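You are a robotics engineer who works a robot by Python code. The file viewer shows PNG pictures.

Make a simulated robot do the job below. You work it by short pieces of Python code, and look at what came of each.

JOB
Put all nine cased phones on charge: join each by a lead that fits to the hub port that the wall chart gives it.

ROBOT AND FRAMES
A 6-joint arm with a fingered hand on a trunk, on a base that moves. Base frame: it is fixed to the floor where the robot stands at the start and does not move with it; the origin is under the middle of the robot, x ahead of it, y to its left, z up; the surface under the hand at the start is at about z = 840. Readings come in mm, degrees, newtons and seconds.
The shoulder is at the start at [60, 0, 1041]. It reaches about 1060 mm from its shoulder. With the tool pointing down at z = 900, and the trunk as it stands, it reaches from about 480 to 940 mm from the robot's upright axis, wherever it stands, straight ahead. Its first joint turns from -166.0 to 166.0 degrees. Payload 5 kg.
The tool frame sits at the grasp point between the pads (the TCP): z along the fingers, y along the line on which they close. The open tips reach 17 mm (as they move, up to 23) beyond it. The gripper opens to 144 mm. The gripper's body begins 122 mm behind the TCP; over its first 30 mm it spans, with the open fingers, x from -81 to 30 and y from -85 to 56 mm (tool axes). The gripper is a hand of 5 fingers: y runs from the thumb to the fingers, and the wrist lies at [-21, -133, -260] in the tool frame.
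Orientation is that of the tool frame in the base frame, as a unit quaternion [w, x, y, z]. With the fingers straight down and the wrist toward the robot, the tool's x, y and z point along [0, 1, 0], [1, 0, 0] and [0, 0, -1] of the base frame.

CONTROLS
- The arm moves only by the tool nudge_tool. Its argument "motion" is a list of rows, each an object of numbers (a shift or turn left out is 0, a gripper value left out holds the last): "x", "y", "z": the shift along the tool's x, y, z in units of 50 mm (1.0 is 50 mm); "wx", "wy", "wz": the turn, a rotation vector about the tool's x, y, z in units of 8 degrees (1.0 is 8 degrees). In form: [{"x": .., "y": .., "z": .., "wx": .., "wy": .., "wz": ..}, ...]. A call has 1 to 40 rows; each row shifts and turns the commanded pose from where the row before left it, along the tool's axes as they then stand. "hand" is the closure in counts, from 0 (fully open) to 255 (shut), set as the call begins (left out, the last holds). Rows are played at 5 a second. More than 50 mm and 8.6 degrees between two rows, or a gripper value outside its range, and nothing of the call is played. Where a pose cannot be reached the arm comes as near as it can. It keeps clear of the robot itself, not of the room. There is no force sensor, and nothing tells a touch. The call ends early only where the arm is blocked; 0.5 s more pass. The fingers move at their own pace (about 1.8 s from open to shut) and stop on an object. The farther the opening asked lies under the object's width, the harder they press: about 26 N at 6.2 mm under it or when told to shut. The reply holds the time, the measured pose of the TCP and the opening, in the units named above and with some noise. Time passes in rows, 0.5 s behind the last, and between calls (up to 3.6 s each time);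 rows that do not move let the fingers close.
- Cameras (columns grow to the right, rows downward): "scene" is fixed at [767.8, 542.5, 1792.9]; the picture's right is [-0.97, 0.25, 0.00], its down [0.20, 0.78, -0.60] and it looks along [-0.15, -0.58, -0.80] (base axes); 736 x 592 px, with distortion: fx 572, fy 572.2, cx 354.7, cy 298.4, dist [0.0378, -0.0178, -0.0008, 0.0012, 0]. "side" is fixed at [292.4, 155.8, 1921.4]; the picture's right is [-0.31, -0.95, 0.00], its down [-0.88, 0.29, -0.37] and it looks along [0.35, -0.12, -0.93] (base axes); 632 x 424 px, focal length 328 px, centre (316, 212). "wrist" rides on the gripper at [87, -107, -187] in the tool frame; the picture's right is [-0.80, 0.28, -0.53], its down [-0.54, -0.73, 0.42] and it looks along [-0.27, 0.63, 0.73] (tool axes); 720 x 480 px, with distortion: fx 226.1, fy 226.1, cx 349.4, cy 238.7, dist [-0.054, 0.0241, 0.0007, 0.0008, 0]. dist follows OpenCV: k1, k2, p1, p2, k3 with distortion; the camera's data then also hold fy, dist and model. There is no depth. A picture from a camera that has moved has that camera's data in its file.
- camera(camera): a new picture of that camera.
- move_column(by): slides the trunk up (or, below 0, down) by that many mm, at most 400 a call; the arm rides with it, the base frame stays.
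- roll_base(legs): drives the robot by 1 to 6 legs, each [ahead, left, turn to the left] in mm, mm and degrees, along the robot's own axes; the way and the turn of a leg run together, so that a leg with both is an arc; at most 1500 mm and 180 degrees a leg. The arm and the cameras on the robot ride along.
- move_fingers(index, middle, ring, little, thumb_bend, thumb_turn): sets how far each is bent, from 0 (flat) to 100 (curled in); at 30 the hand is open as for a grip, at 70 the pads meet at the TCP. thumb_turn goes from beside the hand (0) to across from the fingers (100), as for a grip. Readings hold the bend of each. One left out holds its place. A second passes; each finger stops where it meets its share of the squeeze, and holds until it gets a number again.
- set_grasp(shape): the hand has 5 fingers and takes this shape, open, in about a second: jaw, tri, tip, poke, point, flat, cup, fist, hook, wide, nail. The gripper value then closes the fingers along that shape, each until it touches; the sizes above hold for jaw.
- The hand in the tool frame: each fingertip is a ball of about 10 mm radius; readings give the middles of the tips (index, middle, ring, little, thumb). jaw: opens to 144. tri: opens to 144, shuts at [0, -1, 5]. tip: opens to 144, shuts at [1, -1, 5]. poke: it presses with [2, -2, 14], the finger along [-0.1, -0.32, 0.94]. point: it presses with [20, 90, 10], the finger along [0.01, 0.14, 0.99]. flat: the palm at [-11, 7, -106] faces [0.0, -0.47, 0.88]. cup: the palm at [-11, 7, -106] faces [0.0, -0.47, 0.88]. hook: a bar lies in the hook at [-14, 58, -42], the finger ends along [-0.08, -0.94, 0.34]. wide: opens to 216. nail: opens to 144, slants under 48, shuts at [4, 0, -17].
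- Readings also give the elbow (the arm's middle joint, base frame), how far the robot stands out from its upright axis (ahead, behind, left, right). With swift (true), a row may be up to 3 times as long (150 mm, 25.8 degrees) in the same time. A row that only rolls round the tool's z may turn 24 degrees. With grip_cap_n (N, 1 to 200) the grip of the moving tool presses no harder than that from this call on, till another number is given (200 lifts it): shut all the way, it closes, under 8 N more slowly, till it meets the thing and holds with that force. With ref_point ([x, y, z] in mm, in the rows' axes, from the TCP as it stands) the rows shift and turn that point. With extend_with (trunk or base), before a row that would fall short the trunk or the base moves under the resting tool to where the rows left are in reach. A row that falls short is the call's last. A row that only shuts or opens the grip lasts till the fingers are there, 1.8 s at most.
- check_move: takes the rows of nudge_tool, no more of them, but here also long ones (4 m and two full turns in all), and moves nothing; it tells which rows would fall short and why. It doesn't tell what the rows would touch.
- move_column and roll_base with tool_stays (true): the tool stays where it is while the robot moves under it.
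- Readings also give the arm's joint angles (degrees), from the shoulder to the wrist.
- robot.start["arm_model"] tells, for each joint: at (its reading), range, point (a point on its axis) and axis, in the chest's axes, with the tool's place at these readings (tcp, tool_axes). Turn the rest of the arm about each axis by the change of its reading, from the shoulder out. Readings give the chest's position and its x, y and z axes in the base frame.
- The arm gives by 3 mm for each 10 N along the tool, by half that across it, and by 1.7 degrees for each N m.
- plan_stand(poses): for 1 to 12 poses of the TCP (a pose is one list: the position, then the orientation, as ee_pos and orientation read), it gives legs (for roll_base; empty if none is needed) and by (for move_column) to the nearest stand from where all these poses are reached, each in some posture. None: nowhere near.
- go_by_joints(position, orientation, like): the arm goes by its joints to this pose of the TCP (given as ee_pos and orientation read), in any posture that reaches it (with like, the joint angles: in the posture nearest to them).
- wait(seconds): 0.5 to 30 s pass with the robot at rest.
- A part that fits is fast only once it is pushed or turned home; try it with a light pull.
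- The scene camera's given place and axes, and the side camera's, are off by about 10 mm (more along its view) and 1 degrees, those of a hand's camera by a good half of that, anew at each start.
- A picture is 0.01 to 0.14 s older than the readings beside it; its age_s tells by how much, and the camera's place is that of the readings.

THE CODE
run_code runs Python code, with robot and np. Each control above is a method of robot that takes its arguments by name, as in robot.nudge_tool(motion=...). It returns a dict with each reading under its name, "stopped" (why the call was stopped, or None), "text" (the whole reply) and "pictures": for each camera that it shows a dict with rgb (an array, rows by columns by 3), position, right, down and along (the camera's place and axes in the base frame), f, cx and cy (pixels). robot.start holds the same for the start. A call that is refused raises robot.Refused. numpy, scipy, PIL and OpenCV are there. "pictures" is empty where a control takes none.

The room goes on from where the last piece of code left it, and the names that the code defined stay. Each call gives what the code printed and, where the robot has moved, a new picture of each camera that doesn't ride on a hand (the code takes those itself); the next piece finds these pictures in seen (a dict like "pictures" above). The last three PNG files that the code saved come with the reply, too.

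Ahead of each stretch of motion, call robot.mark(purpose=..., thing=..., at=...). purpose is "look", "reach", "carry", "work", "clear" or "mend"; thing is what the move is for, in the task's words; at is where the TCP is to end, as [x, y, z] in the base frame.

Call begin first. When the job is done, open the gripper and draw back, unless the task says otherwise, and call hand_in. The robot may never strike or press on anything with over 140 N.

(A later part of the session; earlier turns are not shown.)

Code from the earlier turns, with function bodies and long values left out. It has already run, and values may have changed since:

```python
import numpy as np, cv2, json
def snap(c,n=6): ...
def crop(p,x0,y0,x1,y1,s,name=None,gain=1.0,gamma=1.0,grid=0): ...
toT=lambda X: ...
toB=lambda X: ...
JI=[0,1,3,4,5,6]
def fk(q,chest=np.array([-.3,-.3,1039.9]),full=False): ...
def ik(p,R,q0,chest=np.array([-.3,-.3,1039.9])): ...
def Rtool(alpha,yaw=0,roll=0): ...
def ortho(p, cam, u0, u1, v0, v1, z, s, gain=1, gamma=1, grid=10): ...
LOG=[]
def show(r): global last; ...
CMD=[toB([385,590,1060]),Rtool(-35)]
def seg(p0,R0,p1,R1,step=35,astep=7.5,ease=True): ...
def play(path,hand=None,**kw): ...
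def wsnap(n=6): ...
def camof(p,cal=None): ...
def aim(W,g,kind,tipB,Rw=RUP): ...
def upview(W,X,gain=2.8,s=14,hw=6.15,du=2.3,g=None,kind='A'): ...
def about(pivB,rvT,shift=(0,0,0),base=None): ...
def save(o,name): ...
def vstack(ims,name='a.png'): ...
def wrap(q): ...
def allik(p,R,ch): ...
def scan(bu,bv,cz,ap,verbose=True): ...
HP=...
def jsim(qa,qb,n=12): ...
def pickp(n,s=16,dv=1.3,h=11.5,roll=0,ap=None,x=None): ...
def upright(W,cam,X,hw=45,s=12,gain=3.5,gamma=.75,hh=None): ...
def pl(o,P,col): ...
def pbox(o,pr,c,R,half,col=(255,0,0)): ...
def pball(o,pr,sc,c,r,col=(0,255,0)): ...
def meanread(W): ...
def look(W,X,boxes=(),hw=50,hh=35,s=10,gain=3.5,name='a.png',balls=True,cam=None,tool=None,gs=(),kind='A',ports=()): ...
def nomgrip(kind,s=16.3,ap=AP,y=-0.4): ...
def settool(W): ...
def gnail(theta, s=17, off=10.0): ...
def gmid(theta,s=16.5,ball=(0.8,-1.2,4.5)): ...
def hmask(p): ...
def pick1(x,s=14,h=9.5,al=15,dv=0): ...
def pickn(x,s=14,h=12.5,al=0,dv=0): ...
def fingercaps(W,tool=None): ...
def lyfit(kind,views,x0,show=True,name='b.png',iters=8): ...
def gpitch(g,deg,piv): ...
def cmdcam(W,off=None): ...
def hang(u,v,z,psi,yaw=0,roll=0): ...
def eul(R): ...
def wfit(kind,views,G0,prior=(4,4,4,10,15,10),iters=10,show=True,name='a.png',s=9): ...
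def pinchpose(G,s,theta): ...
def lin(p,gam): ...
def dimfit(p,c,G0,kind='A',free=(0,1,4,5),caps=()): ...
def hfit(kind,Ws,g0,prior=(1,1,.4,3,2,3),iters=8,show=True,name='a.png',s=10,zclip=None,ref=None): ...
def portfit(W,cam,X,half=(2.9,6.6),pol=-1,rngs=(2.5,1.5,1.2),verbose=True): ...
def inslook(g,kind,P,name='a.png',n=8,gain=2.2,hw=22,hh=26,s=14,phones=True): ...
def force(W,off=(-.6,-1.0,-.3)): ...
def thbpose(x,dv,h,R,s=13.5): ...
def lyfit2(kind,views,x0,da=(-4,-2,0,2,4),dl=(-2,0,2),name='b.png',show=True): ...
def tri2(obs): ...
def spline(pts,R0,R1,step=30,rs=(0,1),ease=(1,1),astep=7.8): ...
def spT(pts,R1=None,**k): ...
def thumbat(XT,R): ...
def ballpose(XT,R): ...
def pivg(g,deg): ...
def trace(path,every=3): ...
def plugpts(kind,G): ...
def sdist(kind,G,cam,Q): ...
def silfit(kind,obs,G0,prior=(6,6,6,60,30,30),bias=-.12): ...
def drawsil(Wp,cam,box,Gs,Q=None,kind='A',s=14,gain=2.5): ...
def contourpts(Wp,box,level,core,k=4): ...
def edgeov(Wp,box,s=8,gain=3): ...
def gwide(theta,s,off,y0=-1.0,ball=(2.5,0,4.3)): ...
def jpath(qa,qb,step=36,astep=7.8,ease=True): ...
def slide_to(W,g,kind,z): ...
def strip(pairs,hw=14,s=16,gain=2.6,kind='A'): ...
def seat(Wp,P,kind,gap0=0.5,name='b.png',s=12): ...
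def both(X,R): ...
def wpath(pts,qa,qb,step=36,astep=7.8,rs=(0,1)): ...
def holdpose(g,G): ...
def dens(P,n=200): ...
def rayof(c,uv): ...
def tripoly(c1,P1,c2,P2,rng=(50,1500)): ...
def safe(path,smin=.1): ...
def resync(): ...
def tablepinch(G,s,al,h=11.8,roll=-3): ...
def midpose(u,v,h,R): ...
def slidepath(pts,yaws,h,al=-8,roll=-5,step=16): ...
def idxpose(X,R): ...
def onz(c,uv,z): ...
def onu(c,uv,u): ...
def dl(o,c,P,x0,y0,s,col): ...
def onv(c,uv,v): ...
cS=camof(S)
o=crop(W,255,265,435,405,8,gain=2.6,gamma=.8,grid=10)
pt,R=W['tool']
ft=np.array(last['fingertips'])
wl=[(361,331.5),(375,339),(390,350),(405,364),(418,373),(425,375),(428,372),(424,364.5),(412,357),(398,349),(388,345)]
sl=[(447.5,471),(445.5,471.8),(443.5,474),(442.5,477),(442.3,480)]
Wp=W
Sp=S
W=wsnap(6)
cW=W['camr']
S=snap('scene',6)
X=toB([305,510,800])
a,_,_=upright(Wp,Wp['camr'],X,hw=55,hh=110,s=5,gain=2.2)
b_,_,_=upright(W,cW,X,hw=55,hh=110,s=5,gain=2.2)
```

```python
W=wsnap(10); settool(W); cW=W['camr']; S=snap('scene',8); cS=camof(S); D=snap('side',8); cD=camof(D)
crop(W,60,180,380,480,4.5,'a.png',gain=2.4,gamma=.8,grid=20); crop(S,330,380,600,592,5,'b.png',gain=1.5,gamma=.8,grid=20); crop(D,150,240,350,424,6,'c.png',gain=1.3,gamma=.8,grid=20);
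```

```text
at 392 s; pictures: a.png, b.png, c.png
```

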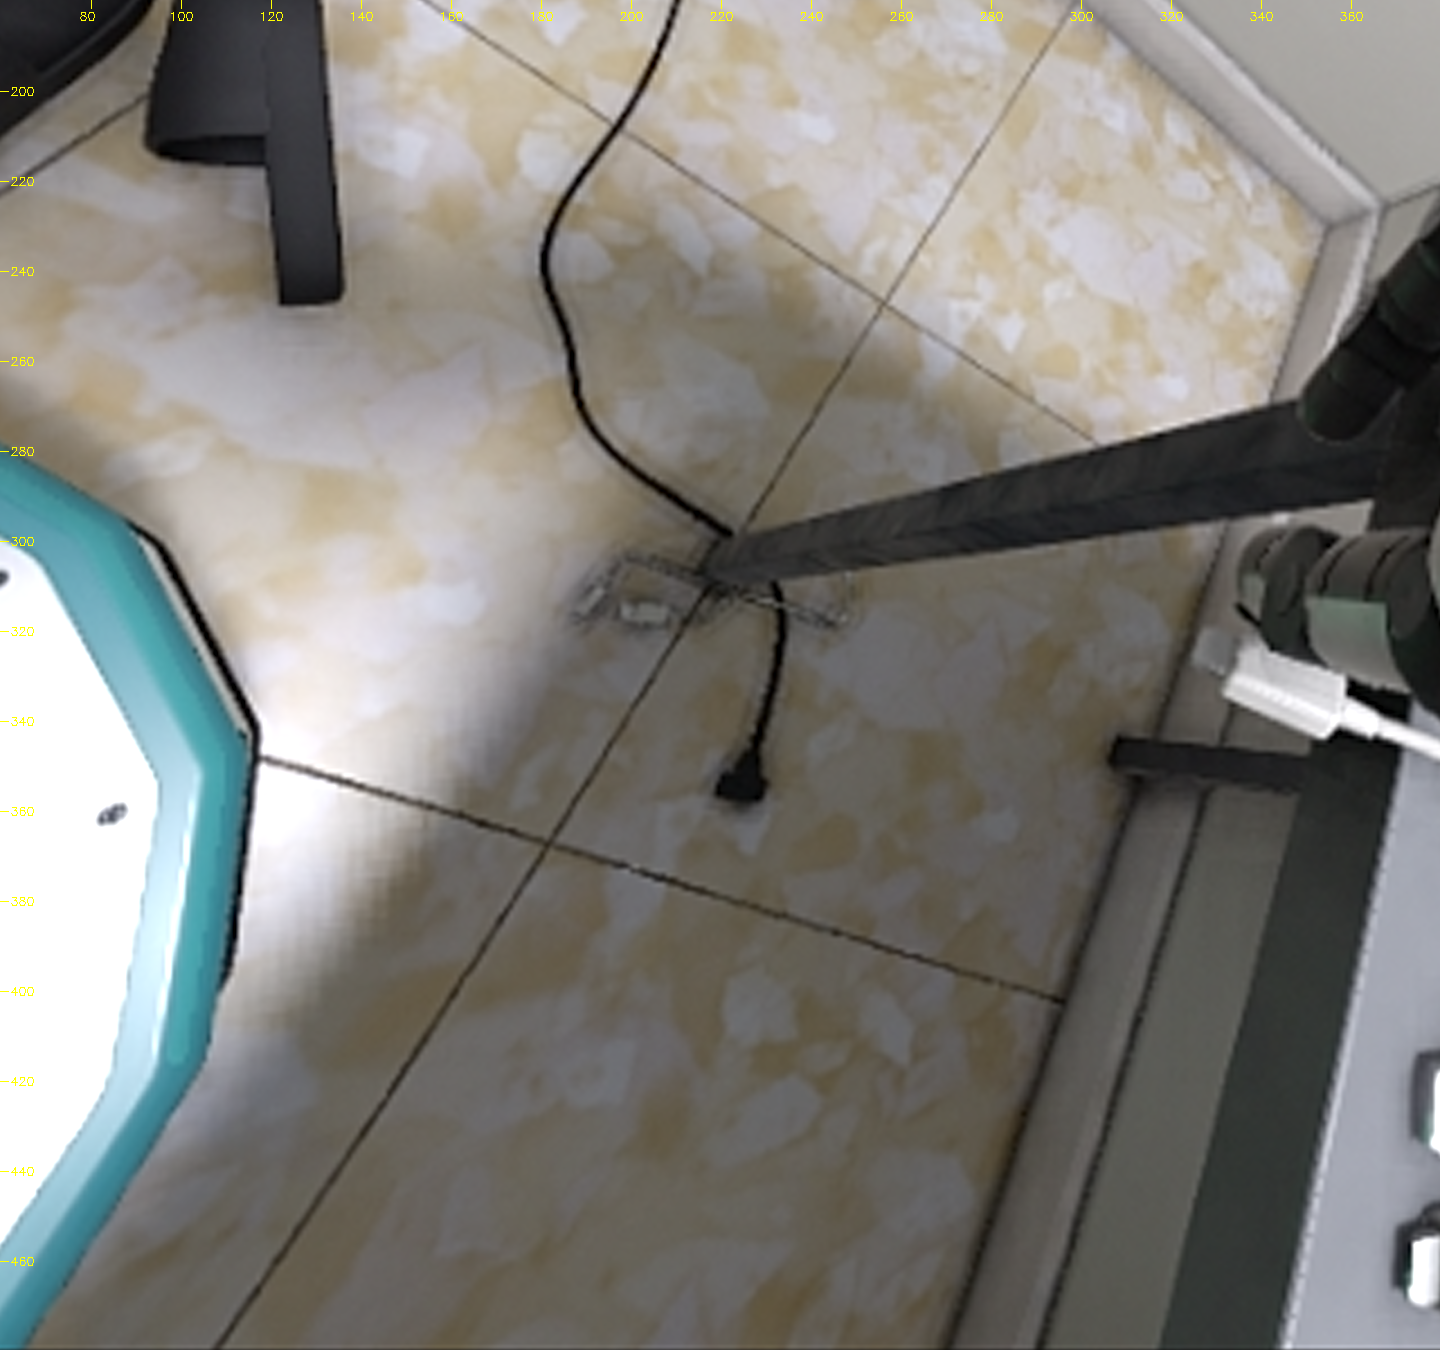

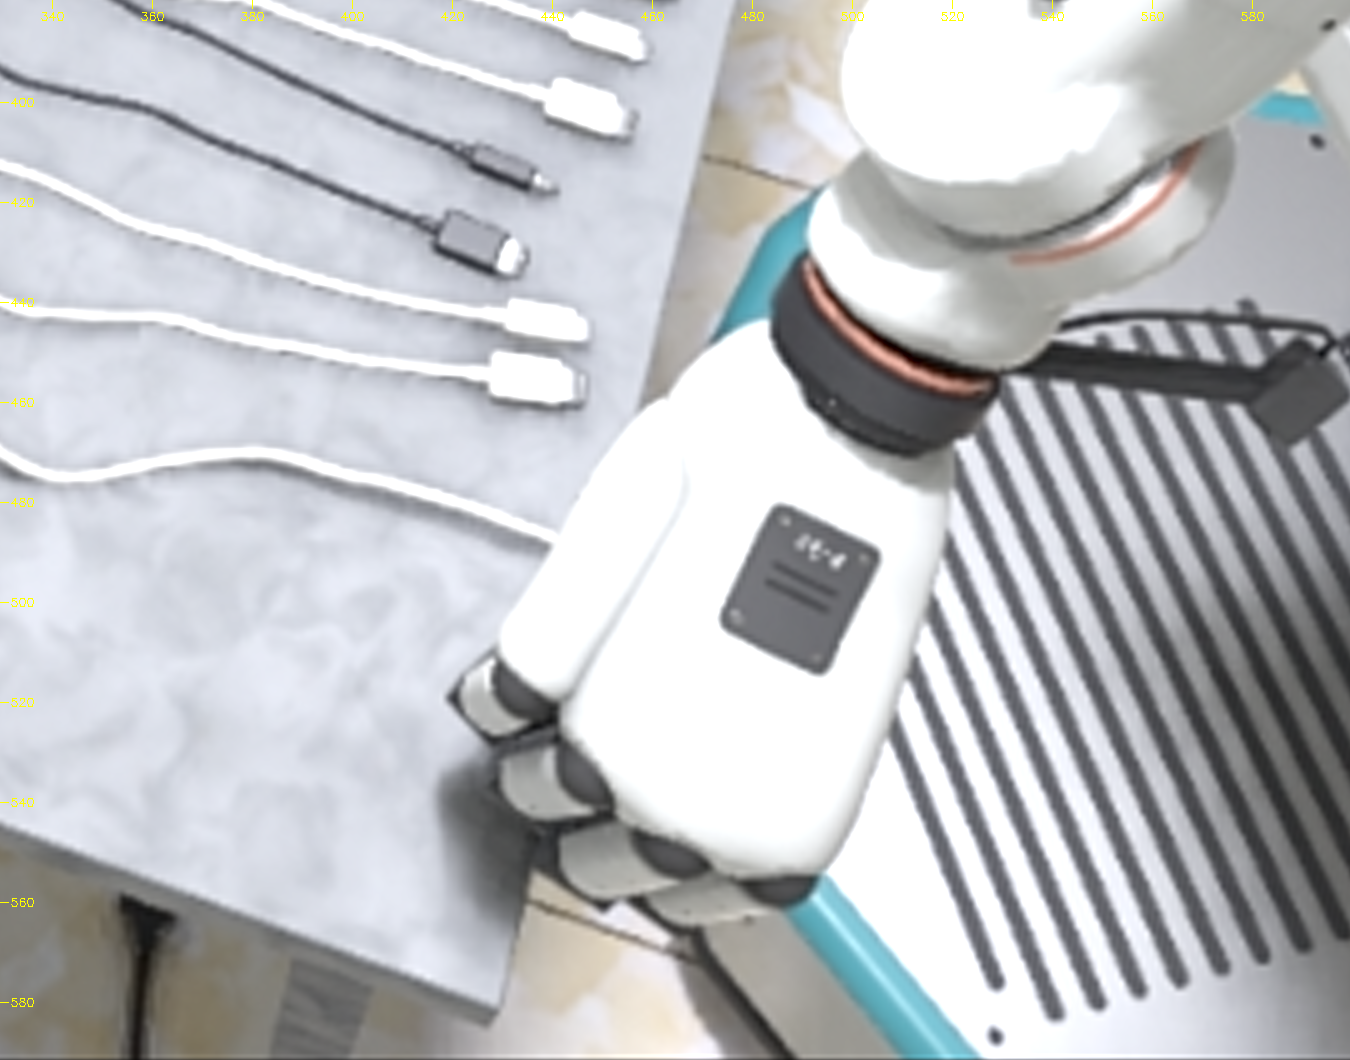

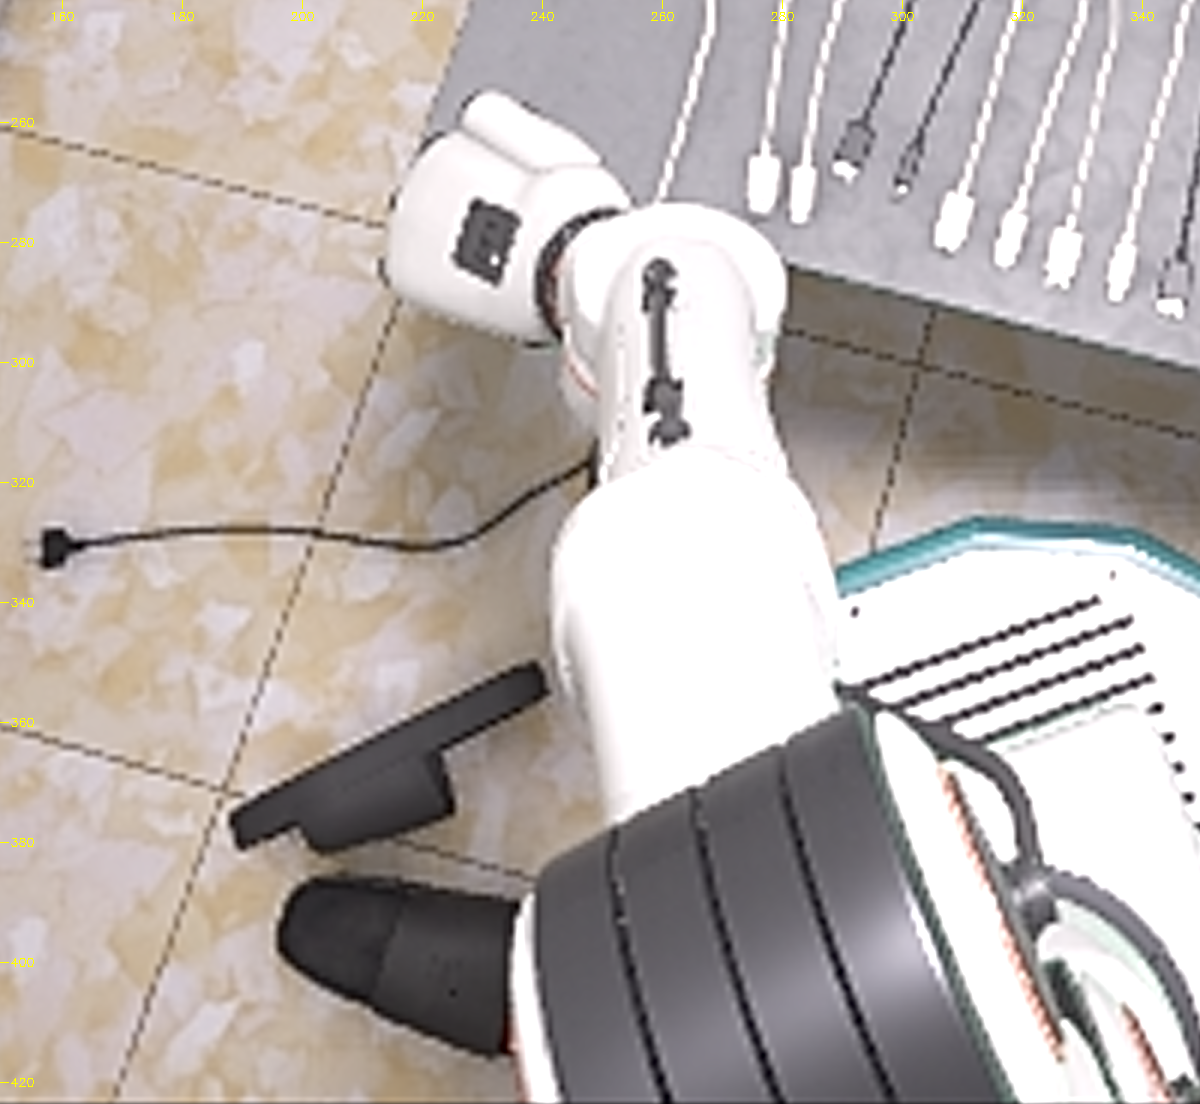

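```python
W=wsnap(12); settool(W); cW=W['camr']
crop(W,165,270,275,365,12,'a.png',gain=3,gamma=.9,grid=10)
save(ortho(W,cW,150,600,380,780,4,2.5,gain=3,grid=20),'b.png')
```

```text
at 392 s; pictures: a.png, b.png
```

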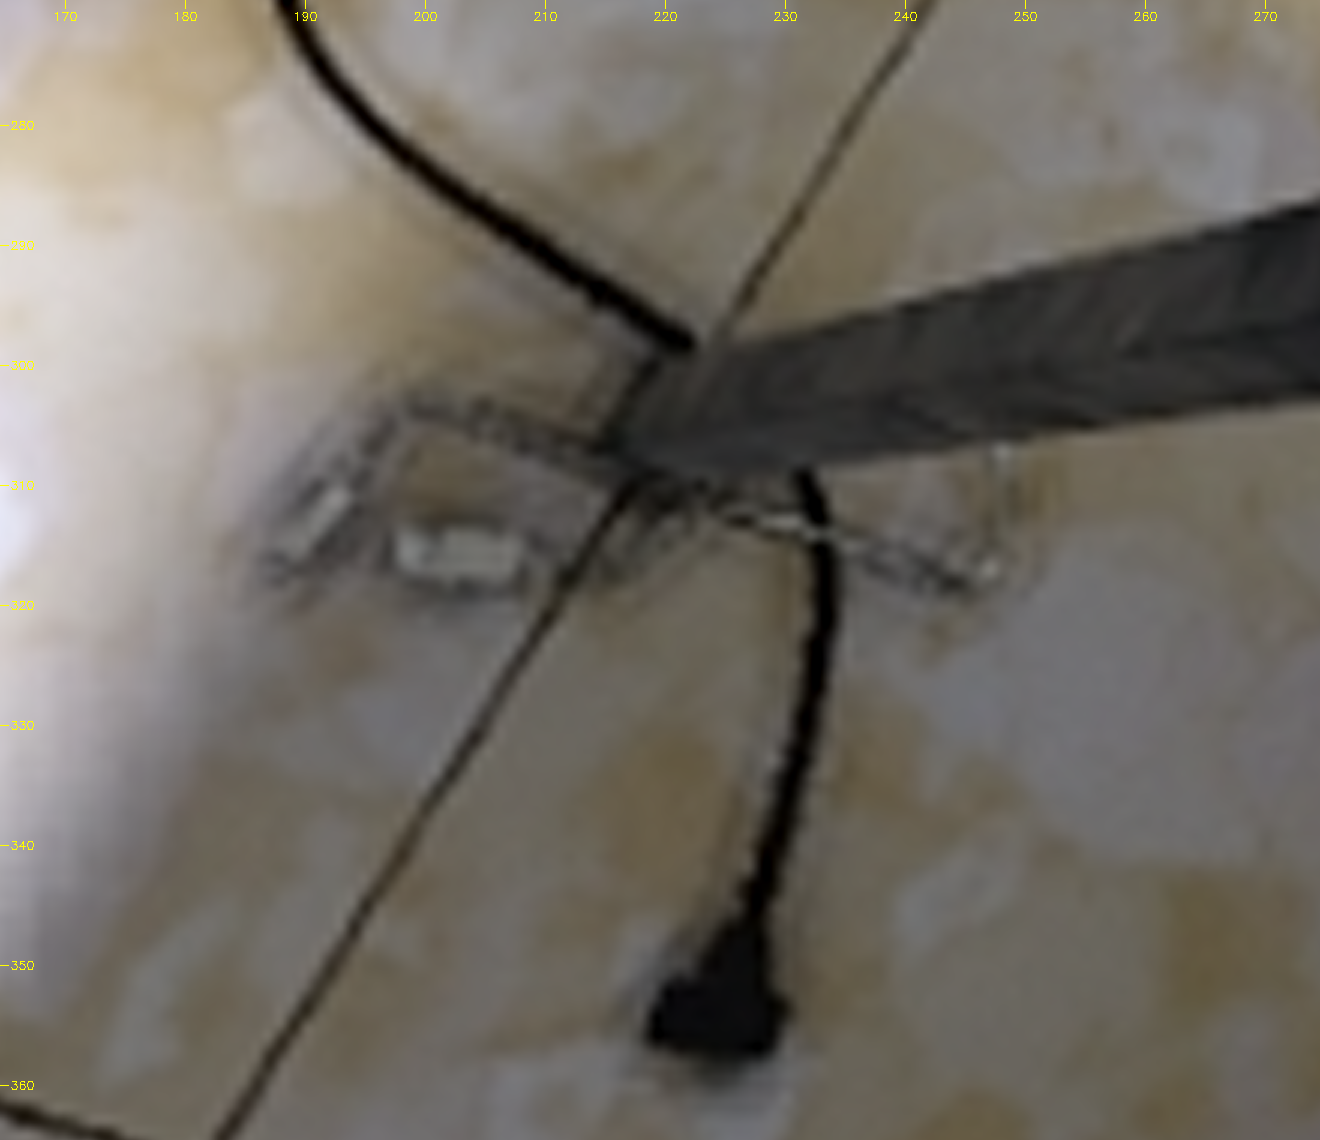

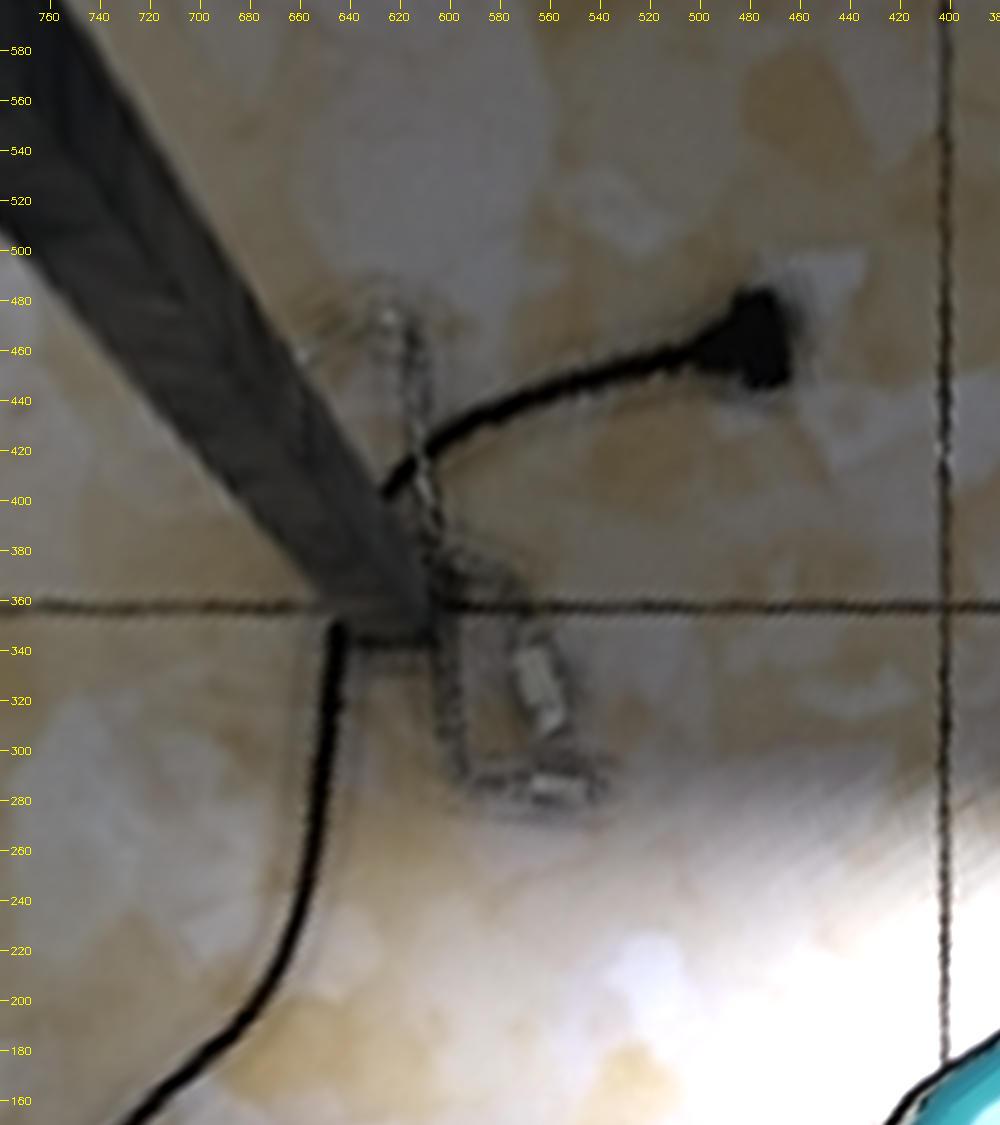

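```python
save(np.hstack([ortho(W,cW,-350,650,150,1050,4,.8,gain=2,grid=50),ortho(D,cD,-350,650,150,1050,4,.8,gain=1.2,grid=50)]),'b.png')
q=np.array(last['joint angles'],float); ch=np.array(last['chest position']); p_,R_,ps,ax=fk(q,ch,True); print(toT(ps).round(),toT(last['elbow']),toT(ch)); print(HP, last['trunk travel left (down, up)'], last['stands out'])
print(tri2([(cW,(200,290)),(cD,(0,0))])[0])
```

```text
[[ -19.  229.  933.]
 [ -19.  229. 1105.]
 [  75.  306. 1439.]
 [ 145.  364. 1337.]
 [ 238.  440. 1085.]
 [ 253.  479. 1029.]] [  75.266  306.253 1439.9  ] [ -69.118  196.574 1104.4  ]
[[   0.    0.   10.]
 [  34.   91.    0.]
 [ -82.   90.  -30.]
 [ -82.  -60. -150.]
 [  34.  -94. -100.]
 [  87. -107. -187.]
 [ 110. -120. -200.]
 [ -21. -133. -260.]
 [   0.  -94.    0.]
 [  34.   60. -100.]
 [ -82.   58. -100.]] [-510.0, 80.0] [565.0, 319.0, 319.0, 319.0]
[  82.035  264.552 1951.776]
at 392 s; pictures: b.png
```

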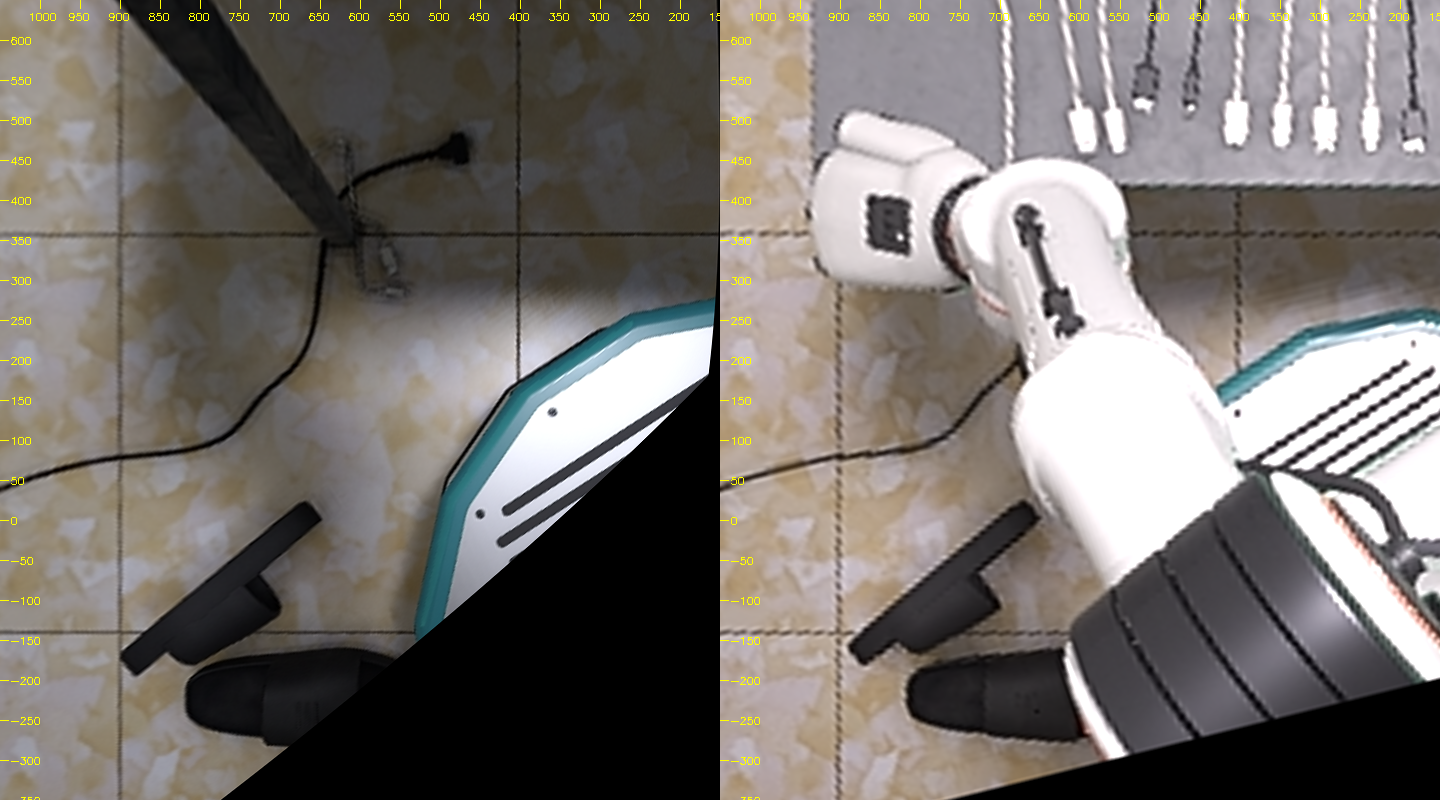

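```python
def boxd(P,lo,hi): return np.linalg.norm(np.maximum(0,np.maximum(np.array(lo)-P,P-np.array(hi))),axis=-1)
OBS={'slab':((309,-900,811),(855,652,841)),'leg':((345,606,0),(382,645,811)),'slip':((-290,550,0),(25,900,100))}
HS=[((0,0,0),14),((5,35,-25),14),((5,55,-55),14),((-16,45,-42),14),((-40,45,-48),14),((-66,45,-68),14),((5,42,-105),18),((-62,38,-110),20),((0,-35,-25),14),((0,-50,-60),24),((-5,-45,-105),36),((-50,-15,-140),34),((-21,-55,-165),42),((-21,-85,-205),42),((87,-107,-187),28),((45,-100,-200),14)]
def clear(q,ch):
    p,R,ps,ax=fk(q,ch,True); o={}
    sp=[(ps[1]+(ps[2]-ps[1])*t,62+8*t) for t in np.linspace(0,1,8)]+[(ps[2]+(ps[4]-ps[2])*t,62-12*t) for t in np.linspace(0,1,9)]+[(ps[4],62),(ps[5],55)]+[(p+R@np.array(h,float),r) for h,r in HS]
    P=toT(np.array([s[0] for s in sp])); r=np.array([s[1] for s in sp])
    for k,(lo,hi) in OBS.items(): o[k]=(boxd(P,lo,hi)-r).min()
    rb=np.hypot(*(P[:,:2]-toT(ch)[:2]).T); o['base']=(np.hypot(np.maximum(0,rb-320),np.maximum(0,P[:,2]-160))-r)[8:].min(); o['floor']=(P[:,2]-r)[20:].min()
    return o
def walk(path,q,ch,every=2):
    q=np.array(q,float); mn={}
    for i,(p,R) in enumerate(path):
        qn,e,s=ik(p,R,q,ch); st=np.abs(qn-q).max(); q=qn; o=clear(q,ch)
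        for k in o: mn[k]=min(mn.get(k,1e9),o[k])
        if every and (i%every==0 or i==len(path)-1): print('  ',i,toT(p).round(),q[JI].round(),'e%.2f s%.2f st%.0f'%(e,s,st),{k:int(v) for k,v in o.items() if v<120})
    print('  min',{k:int(v) for k,v in mn.items()}); return q
q0=np.array(last['joint angles'],float); ch=np.array(last['chest position'])
P1=spT([(255,590,835),(190,640,800),(150,680,720)],Rtool(25,75),step=40); q1=walk(P1,q0,ch,3)
ch2=ch-[0,0,400]; print([ {k:int(v) for k,v in clear(q1,ch-[0,0,d]).items() if v<120} for d in (100,200,300,400)])
P2=spline([P1[-1][0]-[0,0,400],toB([170,660,200]),toB([225,610,115]),toB([275,575,85])],P1[-1][1],Rtool(33,88),step=40); q2=walk(P2,q1,ch2,1)
```

```text
0 [279. 567. 825.] [ -7.  13. 141. -62. -22.  25.] e0.00 s0.13 st2 {'slab': 15, 'leg': 63}
   3 [252. 592. 835.] [ -9.  13. 140. -71. -27.  28.] e0.00 s0.16 st2 {'slab': 42, 'leg': 82}
   6 [213. 622. 820.] [-12.  17. 138. -74. -37.  21.] e0.00 s0.21 st3 {'slab': 70, 'leg': 113}
   9 [179. 649. 786.] [-14.  27. 132. -80. -46.  11.] e0.00 s0.26 st3 {'slab': 80, 'leg': 119}
   12 [160. 669. 746.] [-16.  36. 125. -87. -51.   5.] e0.00 s0.29 st3 {'slab': 78}
   15 [150. 680. 720.] [-17.  42. 120. -90. -53.   2.] e0.00 s0.30 st1 {'slab': 59, 'leg': 107}
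  min {'slab': 15, 'leg': 63, 'slip': 618, 'base': 584, 'floor': 726}
[{'slab': -3, 'leg': 53}, {'slab': 8, 'leg': 39}, {'slab': 38, 'leg': 39}, {'slab': 62, 'leg': 39}]
   0 [152. 678. 302.] [-17.  45. 119. -89. -53.  -1.] e0.00 s0.30 st3 {'slab': 57, 'leg': 38}
   1 [154. 676. 275.] [-16.  49. 117. -88. -53.  -5.] e0.00 s0.30 st4 {'slab': 54, 'leg': 36}
   2 [159. 671. 242.] [-15.  54. 114. -87. -53. -10.] e0.00 s0.30 st5 {'slab': 45, 'leg': 33}
   3 [168. 662. 207.] [-13.  60. 111. -87. -54. -14.] e0.00 s0.30 st6 {'slab': 30, 'leg': 31}
   4 [181. 649. 173.] [-10.  66. 106. -89. -55. -18.] e0.00 s0.30 st6 {'slab': 9, 'leg': 33}
   5 [199. 632. 143.] [ -6.  71. 102. -92. -56. -20.] e0.00 s0.31 st5 {'slab': -4, 'leg': 38}
   6 [220. 614. 119.] [ -2.  76.  97. -96. -58. -20.] e0.00 s0.31 st5 {'slab': 0, 'leg': 41, 'base': 106}
   7 [242. 597. 102.] [   1.   79.   92. -101.  -60.  -19.] e0.00 s0.32 st5 {'slab': 12, 'leg': 45, 'base': 99, 'floor': 106}
   8 [262. 584.  91.] [   4.   81.   88. -104.  -61.  -18.] e0.00 s0.32 st4 {'slab': 23, 'leg': 42, 'base': 98, 'floor': 95}
   9 [275. 575.  85.] [   6.   83.   86. -106.  -63.  -17.] e0.00 s0.31 st3 {'slab': 32, 'leg': 43, 'base': 100, 'floor': 89}
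  min {'slab': -4, 'leg': 31, 'slip': 132, 'base': 98, 'floor': 89}
at 392 s; pictures: none, as the robot has not moved
```

```python
P1=spT([(250,595,838),(185,650,835),(130,690,810)],Rtool(25,60),step=44); q1=walk(P1,q0,ch,3)
ch2=ch-[0,0,500]; print([ {k:int(v) for k,v in clear(q1,ch-[0,0,d]).items() if v<120} for d in (100,200,300,400,500)])
P2=spline([P1[-1][0]-[0,0,500],toB([150,665,200]),toB([215,605,115]),toB([270,570,80])],P1[-1][1],Rtool(33,88),step=40,rs=(.2,1)); q2=walk(P2,q1,ch2,1)
for X,R in [((304,583,18),Rtool(35,90)),((304,490,18),Rtool(35,90)),((327,473,5),Rtool(-25,15)),((327,473,5),Rtool(-25,50)),((280,480,5),Rtool(-25,15))]: walk([(toB(X),R)],q2,ch2,1)
```

```text
0 [278. 568. 825.] [ -7.  13. 141. -62. -22.  24.] e0.00 s0.13 st2 {'slab': 16, 'leg': 63}
   3 [247. 598. 839.] [-11.  12. 141. -70. -27.  27.] e0.00 s0.16 st3 {'slab': 48, 'leg': 88}
   6 [201. 638. 839.] [-15.  15. 138. -77. -36.  22.] e0.00 s0.21 st3 {'slab': 84}
   9 [157. 671. 824.] [-19.  20. 134. -81. -43.  15.] e0.00 s0.25 st2 {'slab': 109}
   12 [130. 690. 810.] [-22.  24. 132. -82. -45.  11.] e0.00 s0.26 st1 {}
  min {'slab': 16, 'leg': 63, 'slip': 703, 'base': 669, 'floor': 816}
[{'slab': 92}, {'slab': 47, 'leg': 101}, {'slab': 60, 'leg': 95}, {'slab': 99, 'leg': 95}, {'leg': 95}]
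   0 [132. 687. 291.] [-22.  27. 131. -79. -45.   7.] e0.00 s0.26 st4 {'leg': 94}
   1 [135. 683. 264.] [-21.  31. 131. -75. -46.   1.] e0.00 s0.26 st6 {'slab': 118, 'leg': 93}
   2 [140. 676. 232.] [-19.  37. 129. -72. -47.  -5.] e0.00 s0.26 st6 {'slab': 105, 'leg': 89}
   3 [151. 664. 197.] [-16.  43. 126. -74. -50. -11.] e0.00 s0.28 st6 {'slab': 80, 'leg': 79}
   4 [168. 646. 166.] [-12.  49. 122. -78. -53. -15.] e0.00 s0.29 st6 {'slab': 48, 'leg': 70, 'base': 116}
   5 [190. 626. 139.] [ -7.  55. 118. -85. -55. -18.] e0.00 s0.31 st7 {'slab': 24, 'leg': 64, 'slip': 119, 'base': 98}
   6 [213. 607. 117.] [ -2.  59. 112. -93. -57. -19.] e0.00 s0.32 st7 {'slab': 16, 'leg': 59, 'base': 97}
   7 [236. 590. 100.] [  2.  63. 107. -99. -60. -18.] e0.00 s0.33 st6 {'slab': 22, 'leg': 57, 'base': 90, 'floor': 104}
   8 [256. 578.  88.] [   4.   66.  103. -104.  -62.  -17.] e0.00 s0.34 st5 {'slab': 32, 'leg': 51, 'base': 90, 'floor': 92}
   9 [270. 570.  80.] [   6.   68.  100. -107.  -63.  -16.] e0.00 s0.34 st3 {'slab': 41, 'leg': 50, 'base': 92, 'floor': 84}
  min {'slab': 16, 'leg': 50, 'slip': 119, 'base': 90, 'floor': 84}
   0 [304. 583.  18.] [   7.   80.   84. -108.  -68.  -14.] e0.00 s0.32 st16 {'slab': 114, 'leg': 23, 'floor': 21}
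  min {'slab': 114, 'leg': 23, 'slip': 210, 'base': 123, 'floor': 21}
   0 [304. 490.  18.] [  17.   78.   90. -115.  -66.  -20.] e0.00 s0.33 st11 {'slab': 103, 'leg': 109, 'base': 64, 'floor': 21}
  min {'slab': 103, 'leg': 109, 'slip': 224, 'base': 64, 'floor': 21}
   0 [327. 473.   5.] [  16.   83.   78. -114.  -64.   76.] e0.00 s0.30 st92 {'leg': 55, 'base': 119, 'floor': 13}
  min {'slab': 134, 'leg': 55, 'slip': 287, 'base': 119, 'floor': 13}
   0 [327. 473.   5.] [   7.   89.   61. -130.  -82.   80.] e0.00 s0.24 st96 {'leg': 9, 'floor': 13}
  min {'slab': 171, 'leg': 9, 'slip': 259, 'base': 147, 'floor': 13}
   0 [280. 480.   5.] [  14.   81.   87. -110.  -59.   69.] e0.00 s0.31 st85 {'slab': 117, 'leg': 42, 'base': 82, 'floor': 13}
  min {'slab': 117, 'leg': 42, 'slip': 240, 'base': 82, 'floor': 13}
at 392 s; pictures: none, as the robot has not moved
```

```python
def mkP2(start,R0): return spline([start,toB([150,715,200]),toB([185,690,115]),toB([235,625,80]),toB([268,572,75])],R0,Rtool(33,88),step=42,rs=(.35,1))
P2=mkP2(P1[-1][0]-[0,0,500],P1[-1][1]); q2=walk(P2,q1,ch2,1)
```

```text
0 [132. 695. 293.] [-23.  27. 130. -79. -45.   8.] e0.00 s0.26 st3 {'leg': 90}
   1 [136. 703. 270.] [-23.  32. 128. -76. -45.   4.] e0.00 s0.25 st4 {'leg': 85}
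   2 [141. 710. 240.] [-23.  37. 125. -73. -45.   0.] e0.00 s0.25 st5 {'slab': 113, 'leg': 77}
   3 [148. 715. 207.] [-22.  43. 122. -70. -46.  -4.] e0.00 s0.25 st6 {'slab': 103, 'leg': 69}
   4 [159. 713. 170.] [-21.  49. 118. -70. -47.  -8.] e0.00 s0.26 st6 {'slab': 83, 'leg': 57, 'slip': 117}
   5 [173. 703. 136.] [-17.  56. 114. -73. -50. -11.] e0.00 s0.28 st6 {'slab': 62, 'leg': 39, 'slip': 105, 'base': 113}
   6 [191. 683. 108.] [-13.  61. 110. -79. -53. -14.] e0.00 s0.29 st6 {'slab': 50, 'leg': 26, 'slip': 103, 'base': 100, 'floor': 113}
   7 [212. 658.  91.] [ -8.  64. 106. -86. -55. -15.] e0.00 s0.31 st7 {'slab': 44, 'leg': 26, 'slip': 117, 'base': 100, 'floor': 96}
   8 [231. 631.  81.] [ -3.  66. 104. -94. -58. -16.] e0.00 s0.32 st7 {'slab': 43, 'leg': 29, 'base': 109, 'floor': 86}
   9 [247. 606.  77.] [  1.  67. 102. -99. -60. -16.] e0.00 s0.33 st6 {'slab': 43, 'leg': 38, 'base': 107, 'floor': 81}
   10 [260. 586.  76.] [   4.   68.  100. -104.  -62.  -16.] e0.00 s0.34 st4 {'slab': 44, 'leg': 42, 'base': 97, 'floor': 79}
   11 [268. 572.  75.] [   6.   69.   99. -106.  -63.  -16.] e0.00 s0.34 st3 {'slab': 45, 'leg': 49, 'base': 92, 'floor': 79}
  min {'slab': 43, 'leg': 26, 'slip': 103, 'base': 92, 'floor': 79}
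at 392 s; pictures: none, as the robot has not moved
```

```python
def column(by,**k):
    r=robot.move_column(by=by,**k); z0=last['chest position'][2]; show(r)
    if not k.get('tool_stays'): CMD[0]=CMD[0]+[0,0,by]
    LOG[-1]['cmd']=(CMD[0].copy(),CMD[1].copy()); print('   meas-cmd',toT(np.array(r['ee_pos'])-CMD[0]),'chest dz',r['chest position'][2]-z0); return r
robot.mark(purpose='mend',thing='lead 1, fallen to the floor by the table leg',at=toB([266,570,75]).tolist())
play(safe(P1))
column(-400); column(-100)
W=wsnap(5); settool(W); cW=W['camr']
crop(W,0,0,720,480,2,'a.png',gain=2.2,gamma=.8,grid=40)
save(ortho(W,cW,150,600,380,780,4,2.5,gain=3,grid=20),'b.png')
```

```text
rows 13 jstep 3 smin 0.13 [-22.  12. 132. -82. -45.  11.] [ -7.  24. 141. -62. -22.  27.] cam z 943
t 394.9 T [129.344 690.024 810.1  ] alpha 13.1 y [-0.865  0.502 -0.   ] w 23.4 stop None q [-22.5, 23.6, 0.0, 131.9, -81.7, -45.3, 10.9] chest [50.0, 203.3, 1103.9]
   n 13 cmd [130. 690. 810.] meas-cmd [-0.656  0.024  0.1  ] rot [-0.173  0.08  -0.124] tips [1.4, 22.0, 6.6] [0.0, -23.9, 4.4]
t 400.2 T [130.668 689.451 410.8  ] alpha 13.1 y [-0.864  0.504  0.   ] w 23.4 stop None q [-22.4, 23.0, 0.0, 132.0, -82.2, -45.4, 11.7] chest [50.0, 203.3, 702.4]
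   meas-cmd [ 0.668 -0.549  0.8  ] chest dz -401.5000000000001
t 402.0 T [129.917 689.323 310.3  ] alpha 13.1 y [-0.864  0.504  0.   ] w 23.4 stop None q [-22.4, 23.0, 0.0, 132.0, -82.3, -45.4, 11.7] chest [50.4, 204.1, 600.8]
   meas-cmd [-0.083 -0.677  0.3  ] chest dz -101.60000000000002
at 402 s; pictures: scene, side, a.png, b.png
```

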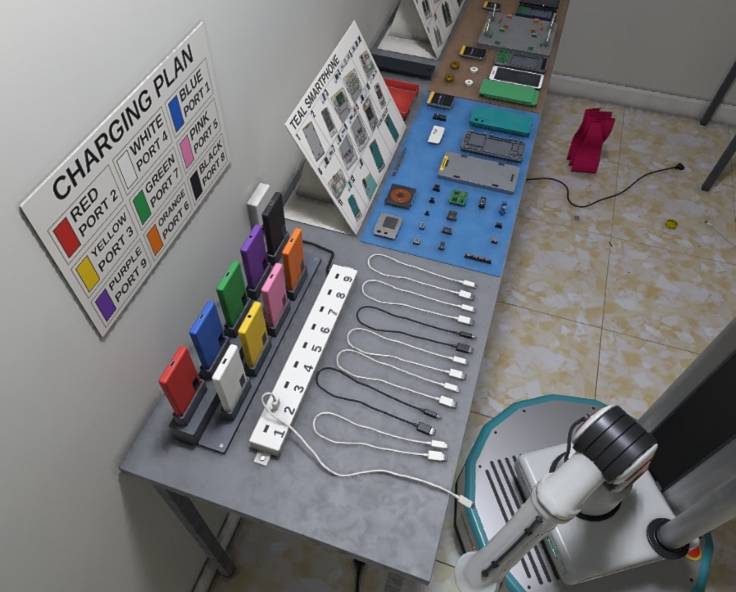

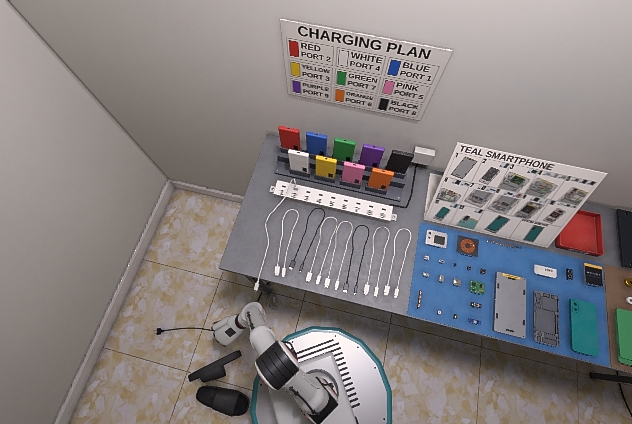

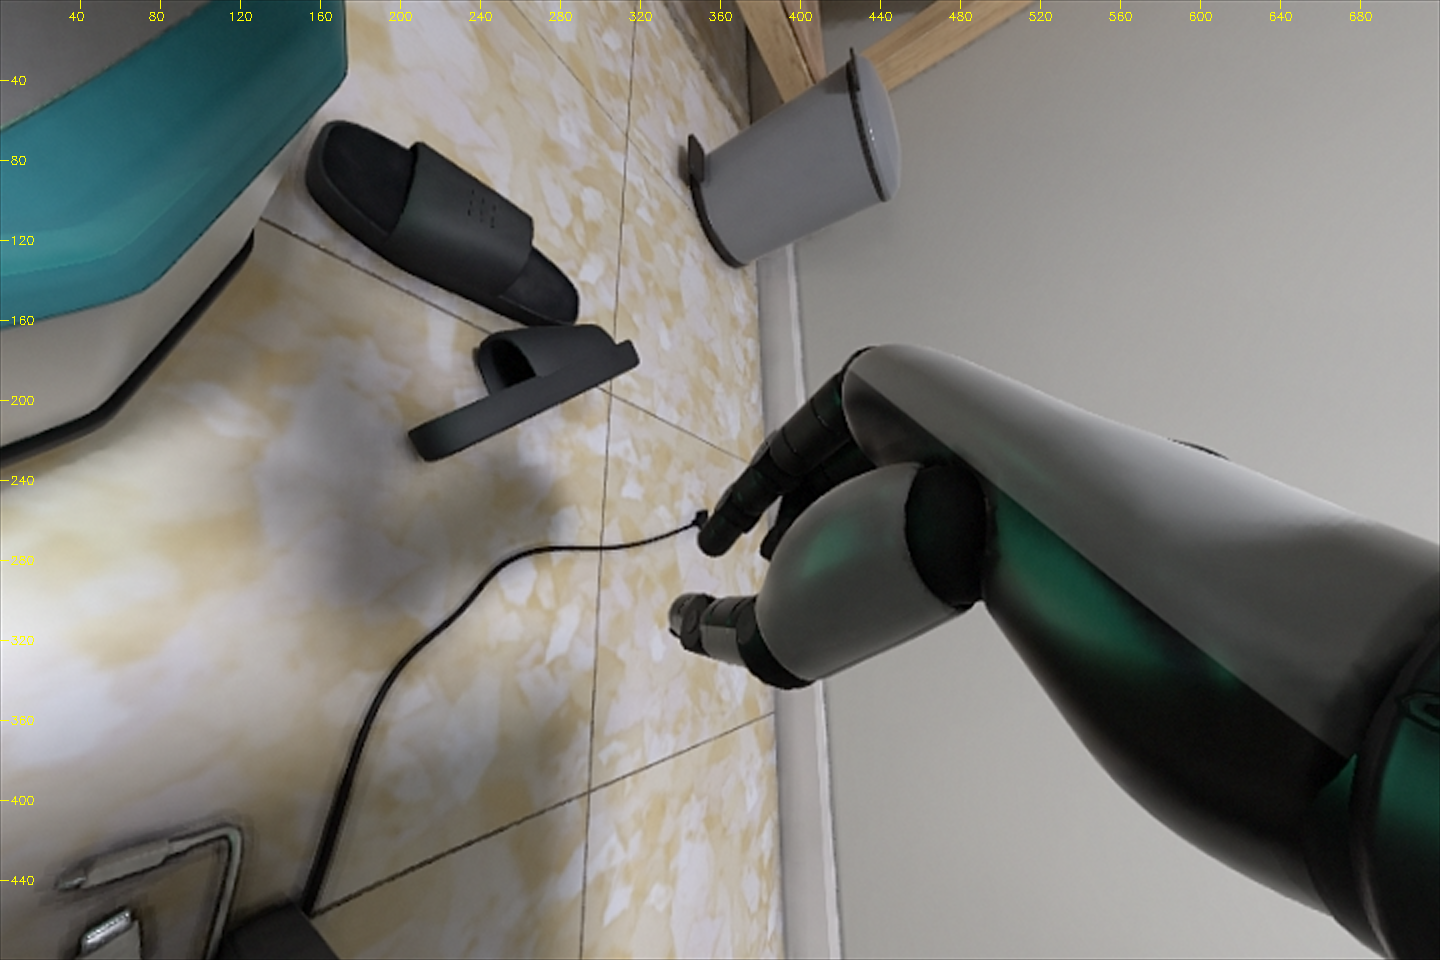

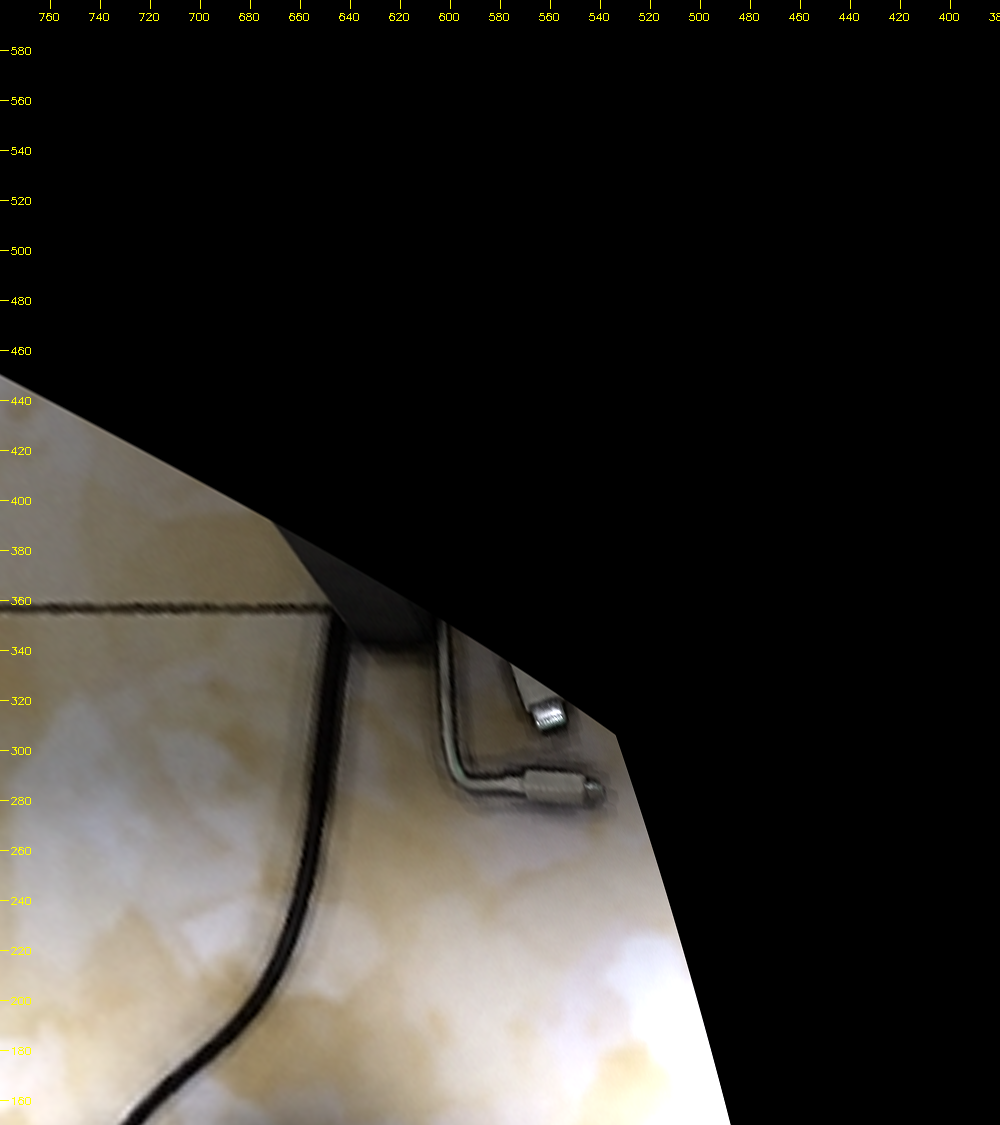

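```python
def clear(q,ch):
    p,R,ps,ax=fk(q,ch,True); o={}
    sp=[(ps[1]+(ps[2]-ps[1])*t,62+8*t) for t in np.linspace(0,1,8)]+[(ps[2]+(ps[4]-ps[2])*t,62-12*t) for t in np.linspace(0,1,9)]+[(ps[4],62),(ps[5],55)]+[(p+R@np.array(h,float),r) for h,r in HS]
    P=toT(np.array([s[0] for s in sp])); r=np.array([s[1] for s in sp])
    for k,(lo,hi) in OBS.items(): o[k]=(boxd(P,lo,hi)-r).min()
    rb=np.hypot(*(P[:,:2]-toT(ch)[:2]).T); o['base']=(np.hypot(np.maximum(0,rb-320),np.maximum(0,P[:,2]-300))-r)[8:].min(); o['floor']=(P[:,2]-r)[20:].min()
    return o
OBS['leg']=((341,604,0),(382,645,811))
q1=np.array(last['joint angles'],float); ch2=np.array(last['chest position'])
P2=spline([CMD[0],toB([142,715,200]),toB([170,688,112]),toB([220,622,78]),toB([266,570,72])],CMD[1],Rtool(33,88),step=42,rs=(.35,1)); q2=walk(P2,q1,ch2,1)
for X,R in [((304,583,18),Rtool(35,90)),((304,490,18),Rtool(35,90)),((327,473,5),Rtool(-25,15)),((280,480,5),Rtool(-25,15))]: walk([(toB(X),R)],q2,ch2,1)
```

```text
0 [131. 696. 293.] [-23.  26. 131. -80. -45.   8.] e0.00 s0.26 st3 {'leg': 87, 'base': 108}
   1 [133. 703. 269.] [-23.  31. 129. -76. -45.   4.] e0.00 s0.25 st5 {'leg': 82, 'base': 90}
   2 [137. 711. 238.] [-23.  36. 126. -73. -45.  -0.] e0.00 s0.25 st5 {'slab': 116, 'leg': 77, 'base': 71}
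   3 [141. 715. 203.] [-23.  43. 123. -69. -46.  -5.] e0.00 s0.25 st6 {'slab': 107, 'leg': 71, 'base': 55}
   4 [149. 712. 166.] [-21.  49. 119. -68. -47.  -9.] e0.00 s0.26 st6 {'slab': 87, 'leg': 62, 'slip': 107, 'base': 51}
   5 [161. 700. 130.] [-18.  55. 116. -70. -50. -13.] e0.00 s0.27 st6 {'slab': 67, 'leg': 46, 'slip': 92, 'base': 57}
   6 [178. 678. 102.] [-14.  60. 112. -76. -53. -17.] e0.00 s0.29 st6 {'slab': 53, 'leg': 35, 'slip': 89, 'base': 63, 'floor': 108}
   7 [198. 650.  86.] [ -8.  64. 109. -84. -55. -18.] e0.00 s0.30 st8 {'slab': 45, 'leg': 36, 'slip': 103, 'base': 74, 'floor': 91}
   8 [219. 623.  78.] [ -3.  65. 106. -92. -57. -19.] e0.00 s0.32 st8 {'slab': 42, 'leg': 38, 'base': 88, 'floor': 83}
   9 [238. 600.  74.] [  1.  67. 104. -99. -59. -18.] e0.00 s0.33 st7 {'slab': 43, 'leg': 45, 'base': 94, 'floor': 79}
   10 [255. 582.  73.] [   4.   68.  102. -104.  -61.  -18.] e0.00 s0.34 st5 {'slab': 45, 'leg': 44, 'base': 89, 'floor': 77}
   11 [266. 570.  72.] [   6.   68.  100. -106.  -63.  -17.] e0.00 s0.34 st3 {'slab': 47, 'leg': 49, 'base': 87, 'floor': 76}
  min {'slab': 42, 'leg': 35, 'slip': 89, 'base': 51, 'floor': 76}
   0 [304. 583.  18.] [   7.   80.   84. -109.  -68.  -14.] e0.00 s0.32 st16 {'slab': 114, 'leg': 21, 'floor': 21}
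  min {'slab': 114, 'leg': 21, 'slip': 210, 'base': 121, 'floor': 21}
   0 [304. 490.  18.] [  17.   78.   91. -116.  -66.  -20.] e0.00 s0.33 st11 {'slab': 103, 'leg': 105, 'base': 62, 'floor': 21}
  min {'slab': 103, 'leg': 105, 'slip': 224, 'base': 62, 'floor': 21}
   0 [327. 473.   5.] [  17.   83.   78. -114.  -64.   76.] e0.00 s0.30 st93 {'leg': 53, 'base': 108, 'floor': 13}
  min {'slab': 133, 'leg': 53, 'slip': 287, 'base': 108, 'floor': 13}
   0 [280. 480.   5.] [  14.   80.   87. -110.  -59.   68.] e0.00 s0.31 st85 {'slab': 117, 'leg': 40, 'base': 68, 'floor': 13}
  min {'slab': 117, 'leg': 40, 'slip': 240, 'base': 68, 'floor': 13}
at 402 s; pictures: none, as the robot has not moved
```

```python
play(safe(P2))
W=wsnap(8); settool(W); cW=W['camr']; print(toT(W['tool'][0]-CMD[0]))
crop(W,100,150,500,480,3.4,'a.png',gain=2.6,gamma=.8,grid=20)
save(ortho(W,cW,230,520,460,720,4,4,gain=3,grid=20),'b.png')
```

```text
rows 12 jstep 8 smin 0.25 [ -23.   26.  100. -106.  -63.  -19.] [  6.  68. 131. -68. -45.   8.] cam z 181
t 404.9 T [266.094 569.338  71.4  ] alpha 1.1 y [-0.999  0.036  0.004] w 23.4 stop None q [5.9, 68.3, 0.0, 100.2, -106.2, -63.1, -17.3] chest [50.7, 203.7, 600.8]
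   n 12 cmd [266. 570.  72.] meas-cmd [ 0.094 -0.662 -0.6  ] rot [ 0.283  0.228 -0.092] tips [1.4, 22.0, 6.6] [0.0, -23.9, 4.4]
[-0.989 -2.987  0.463]
at 405 s; pictures: scene, side, a.png, b.png
```

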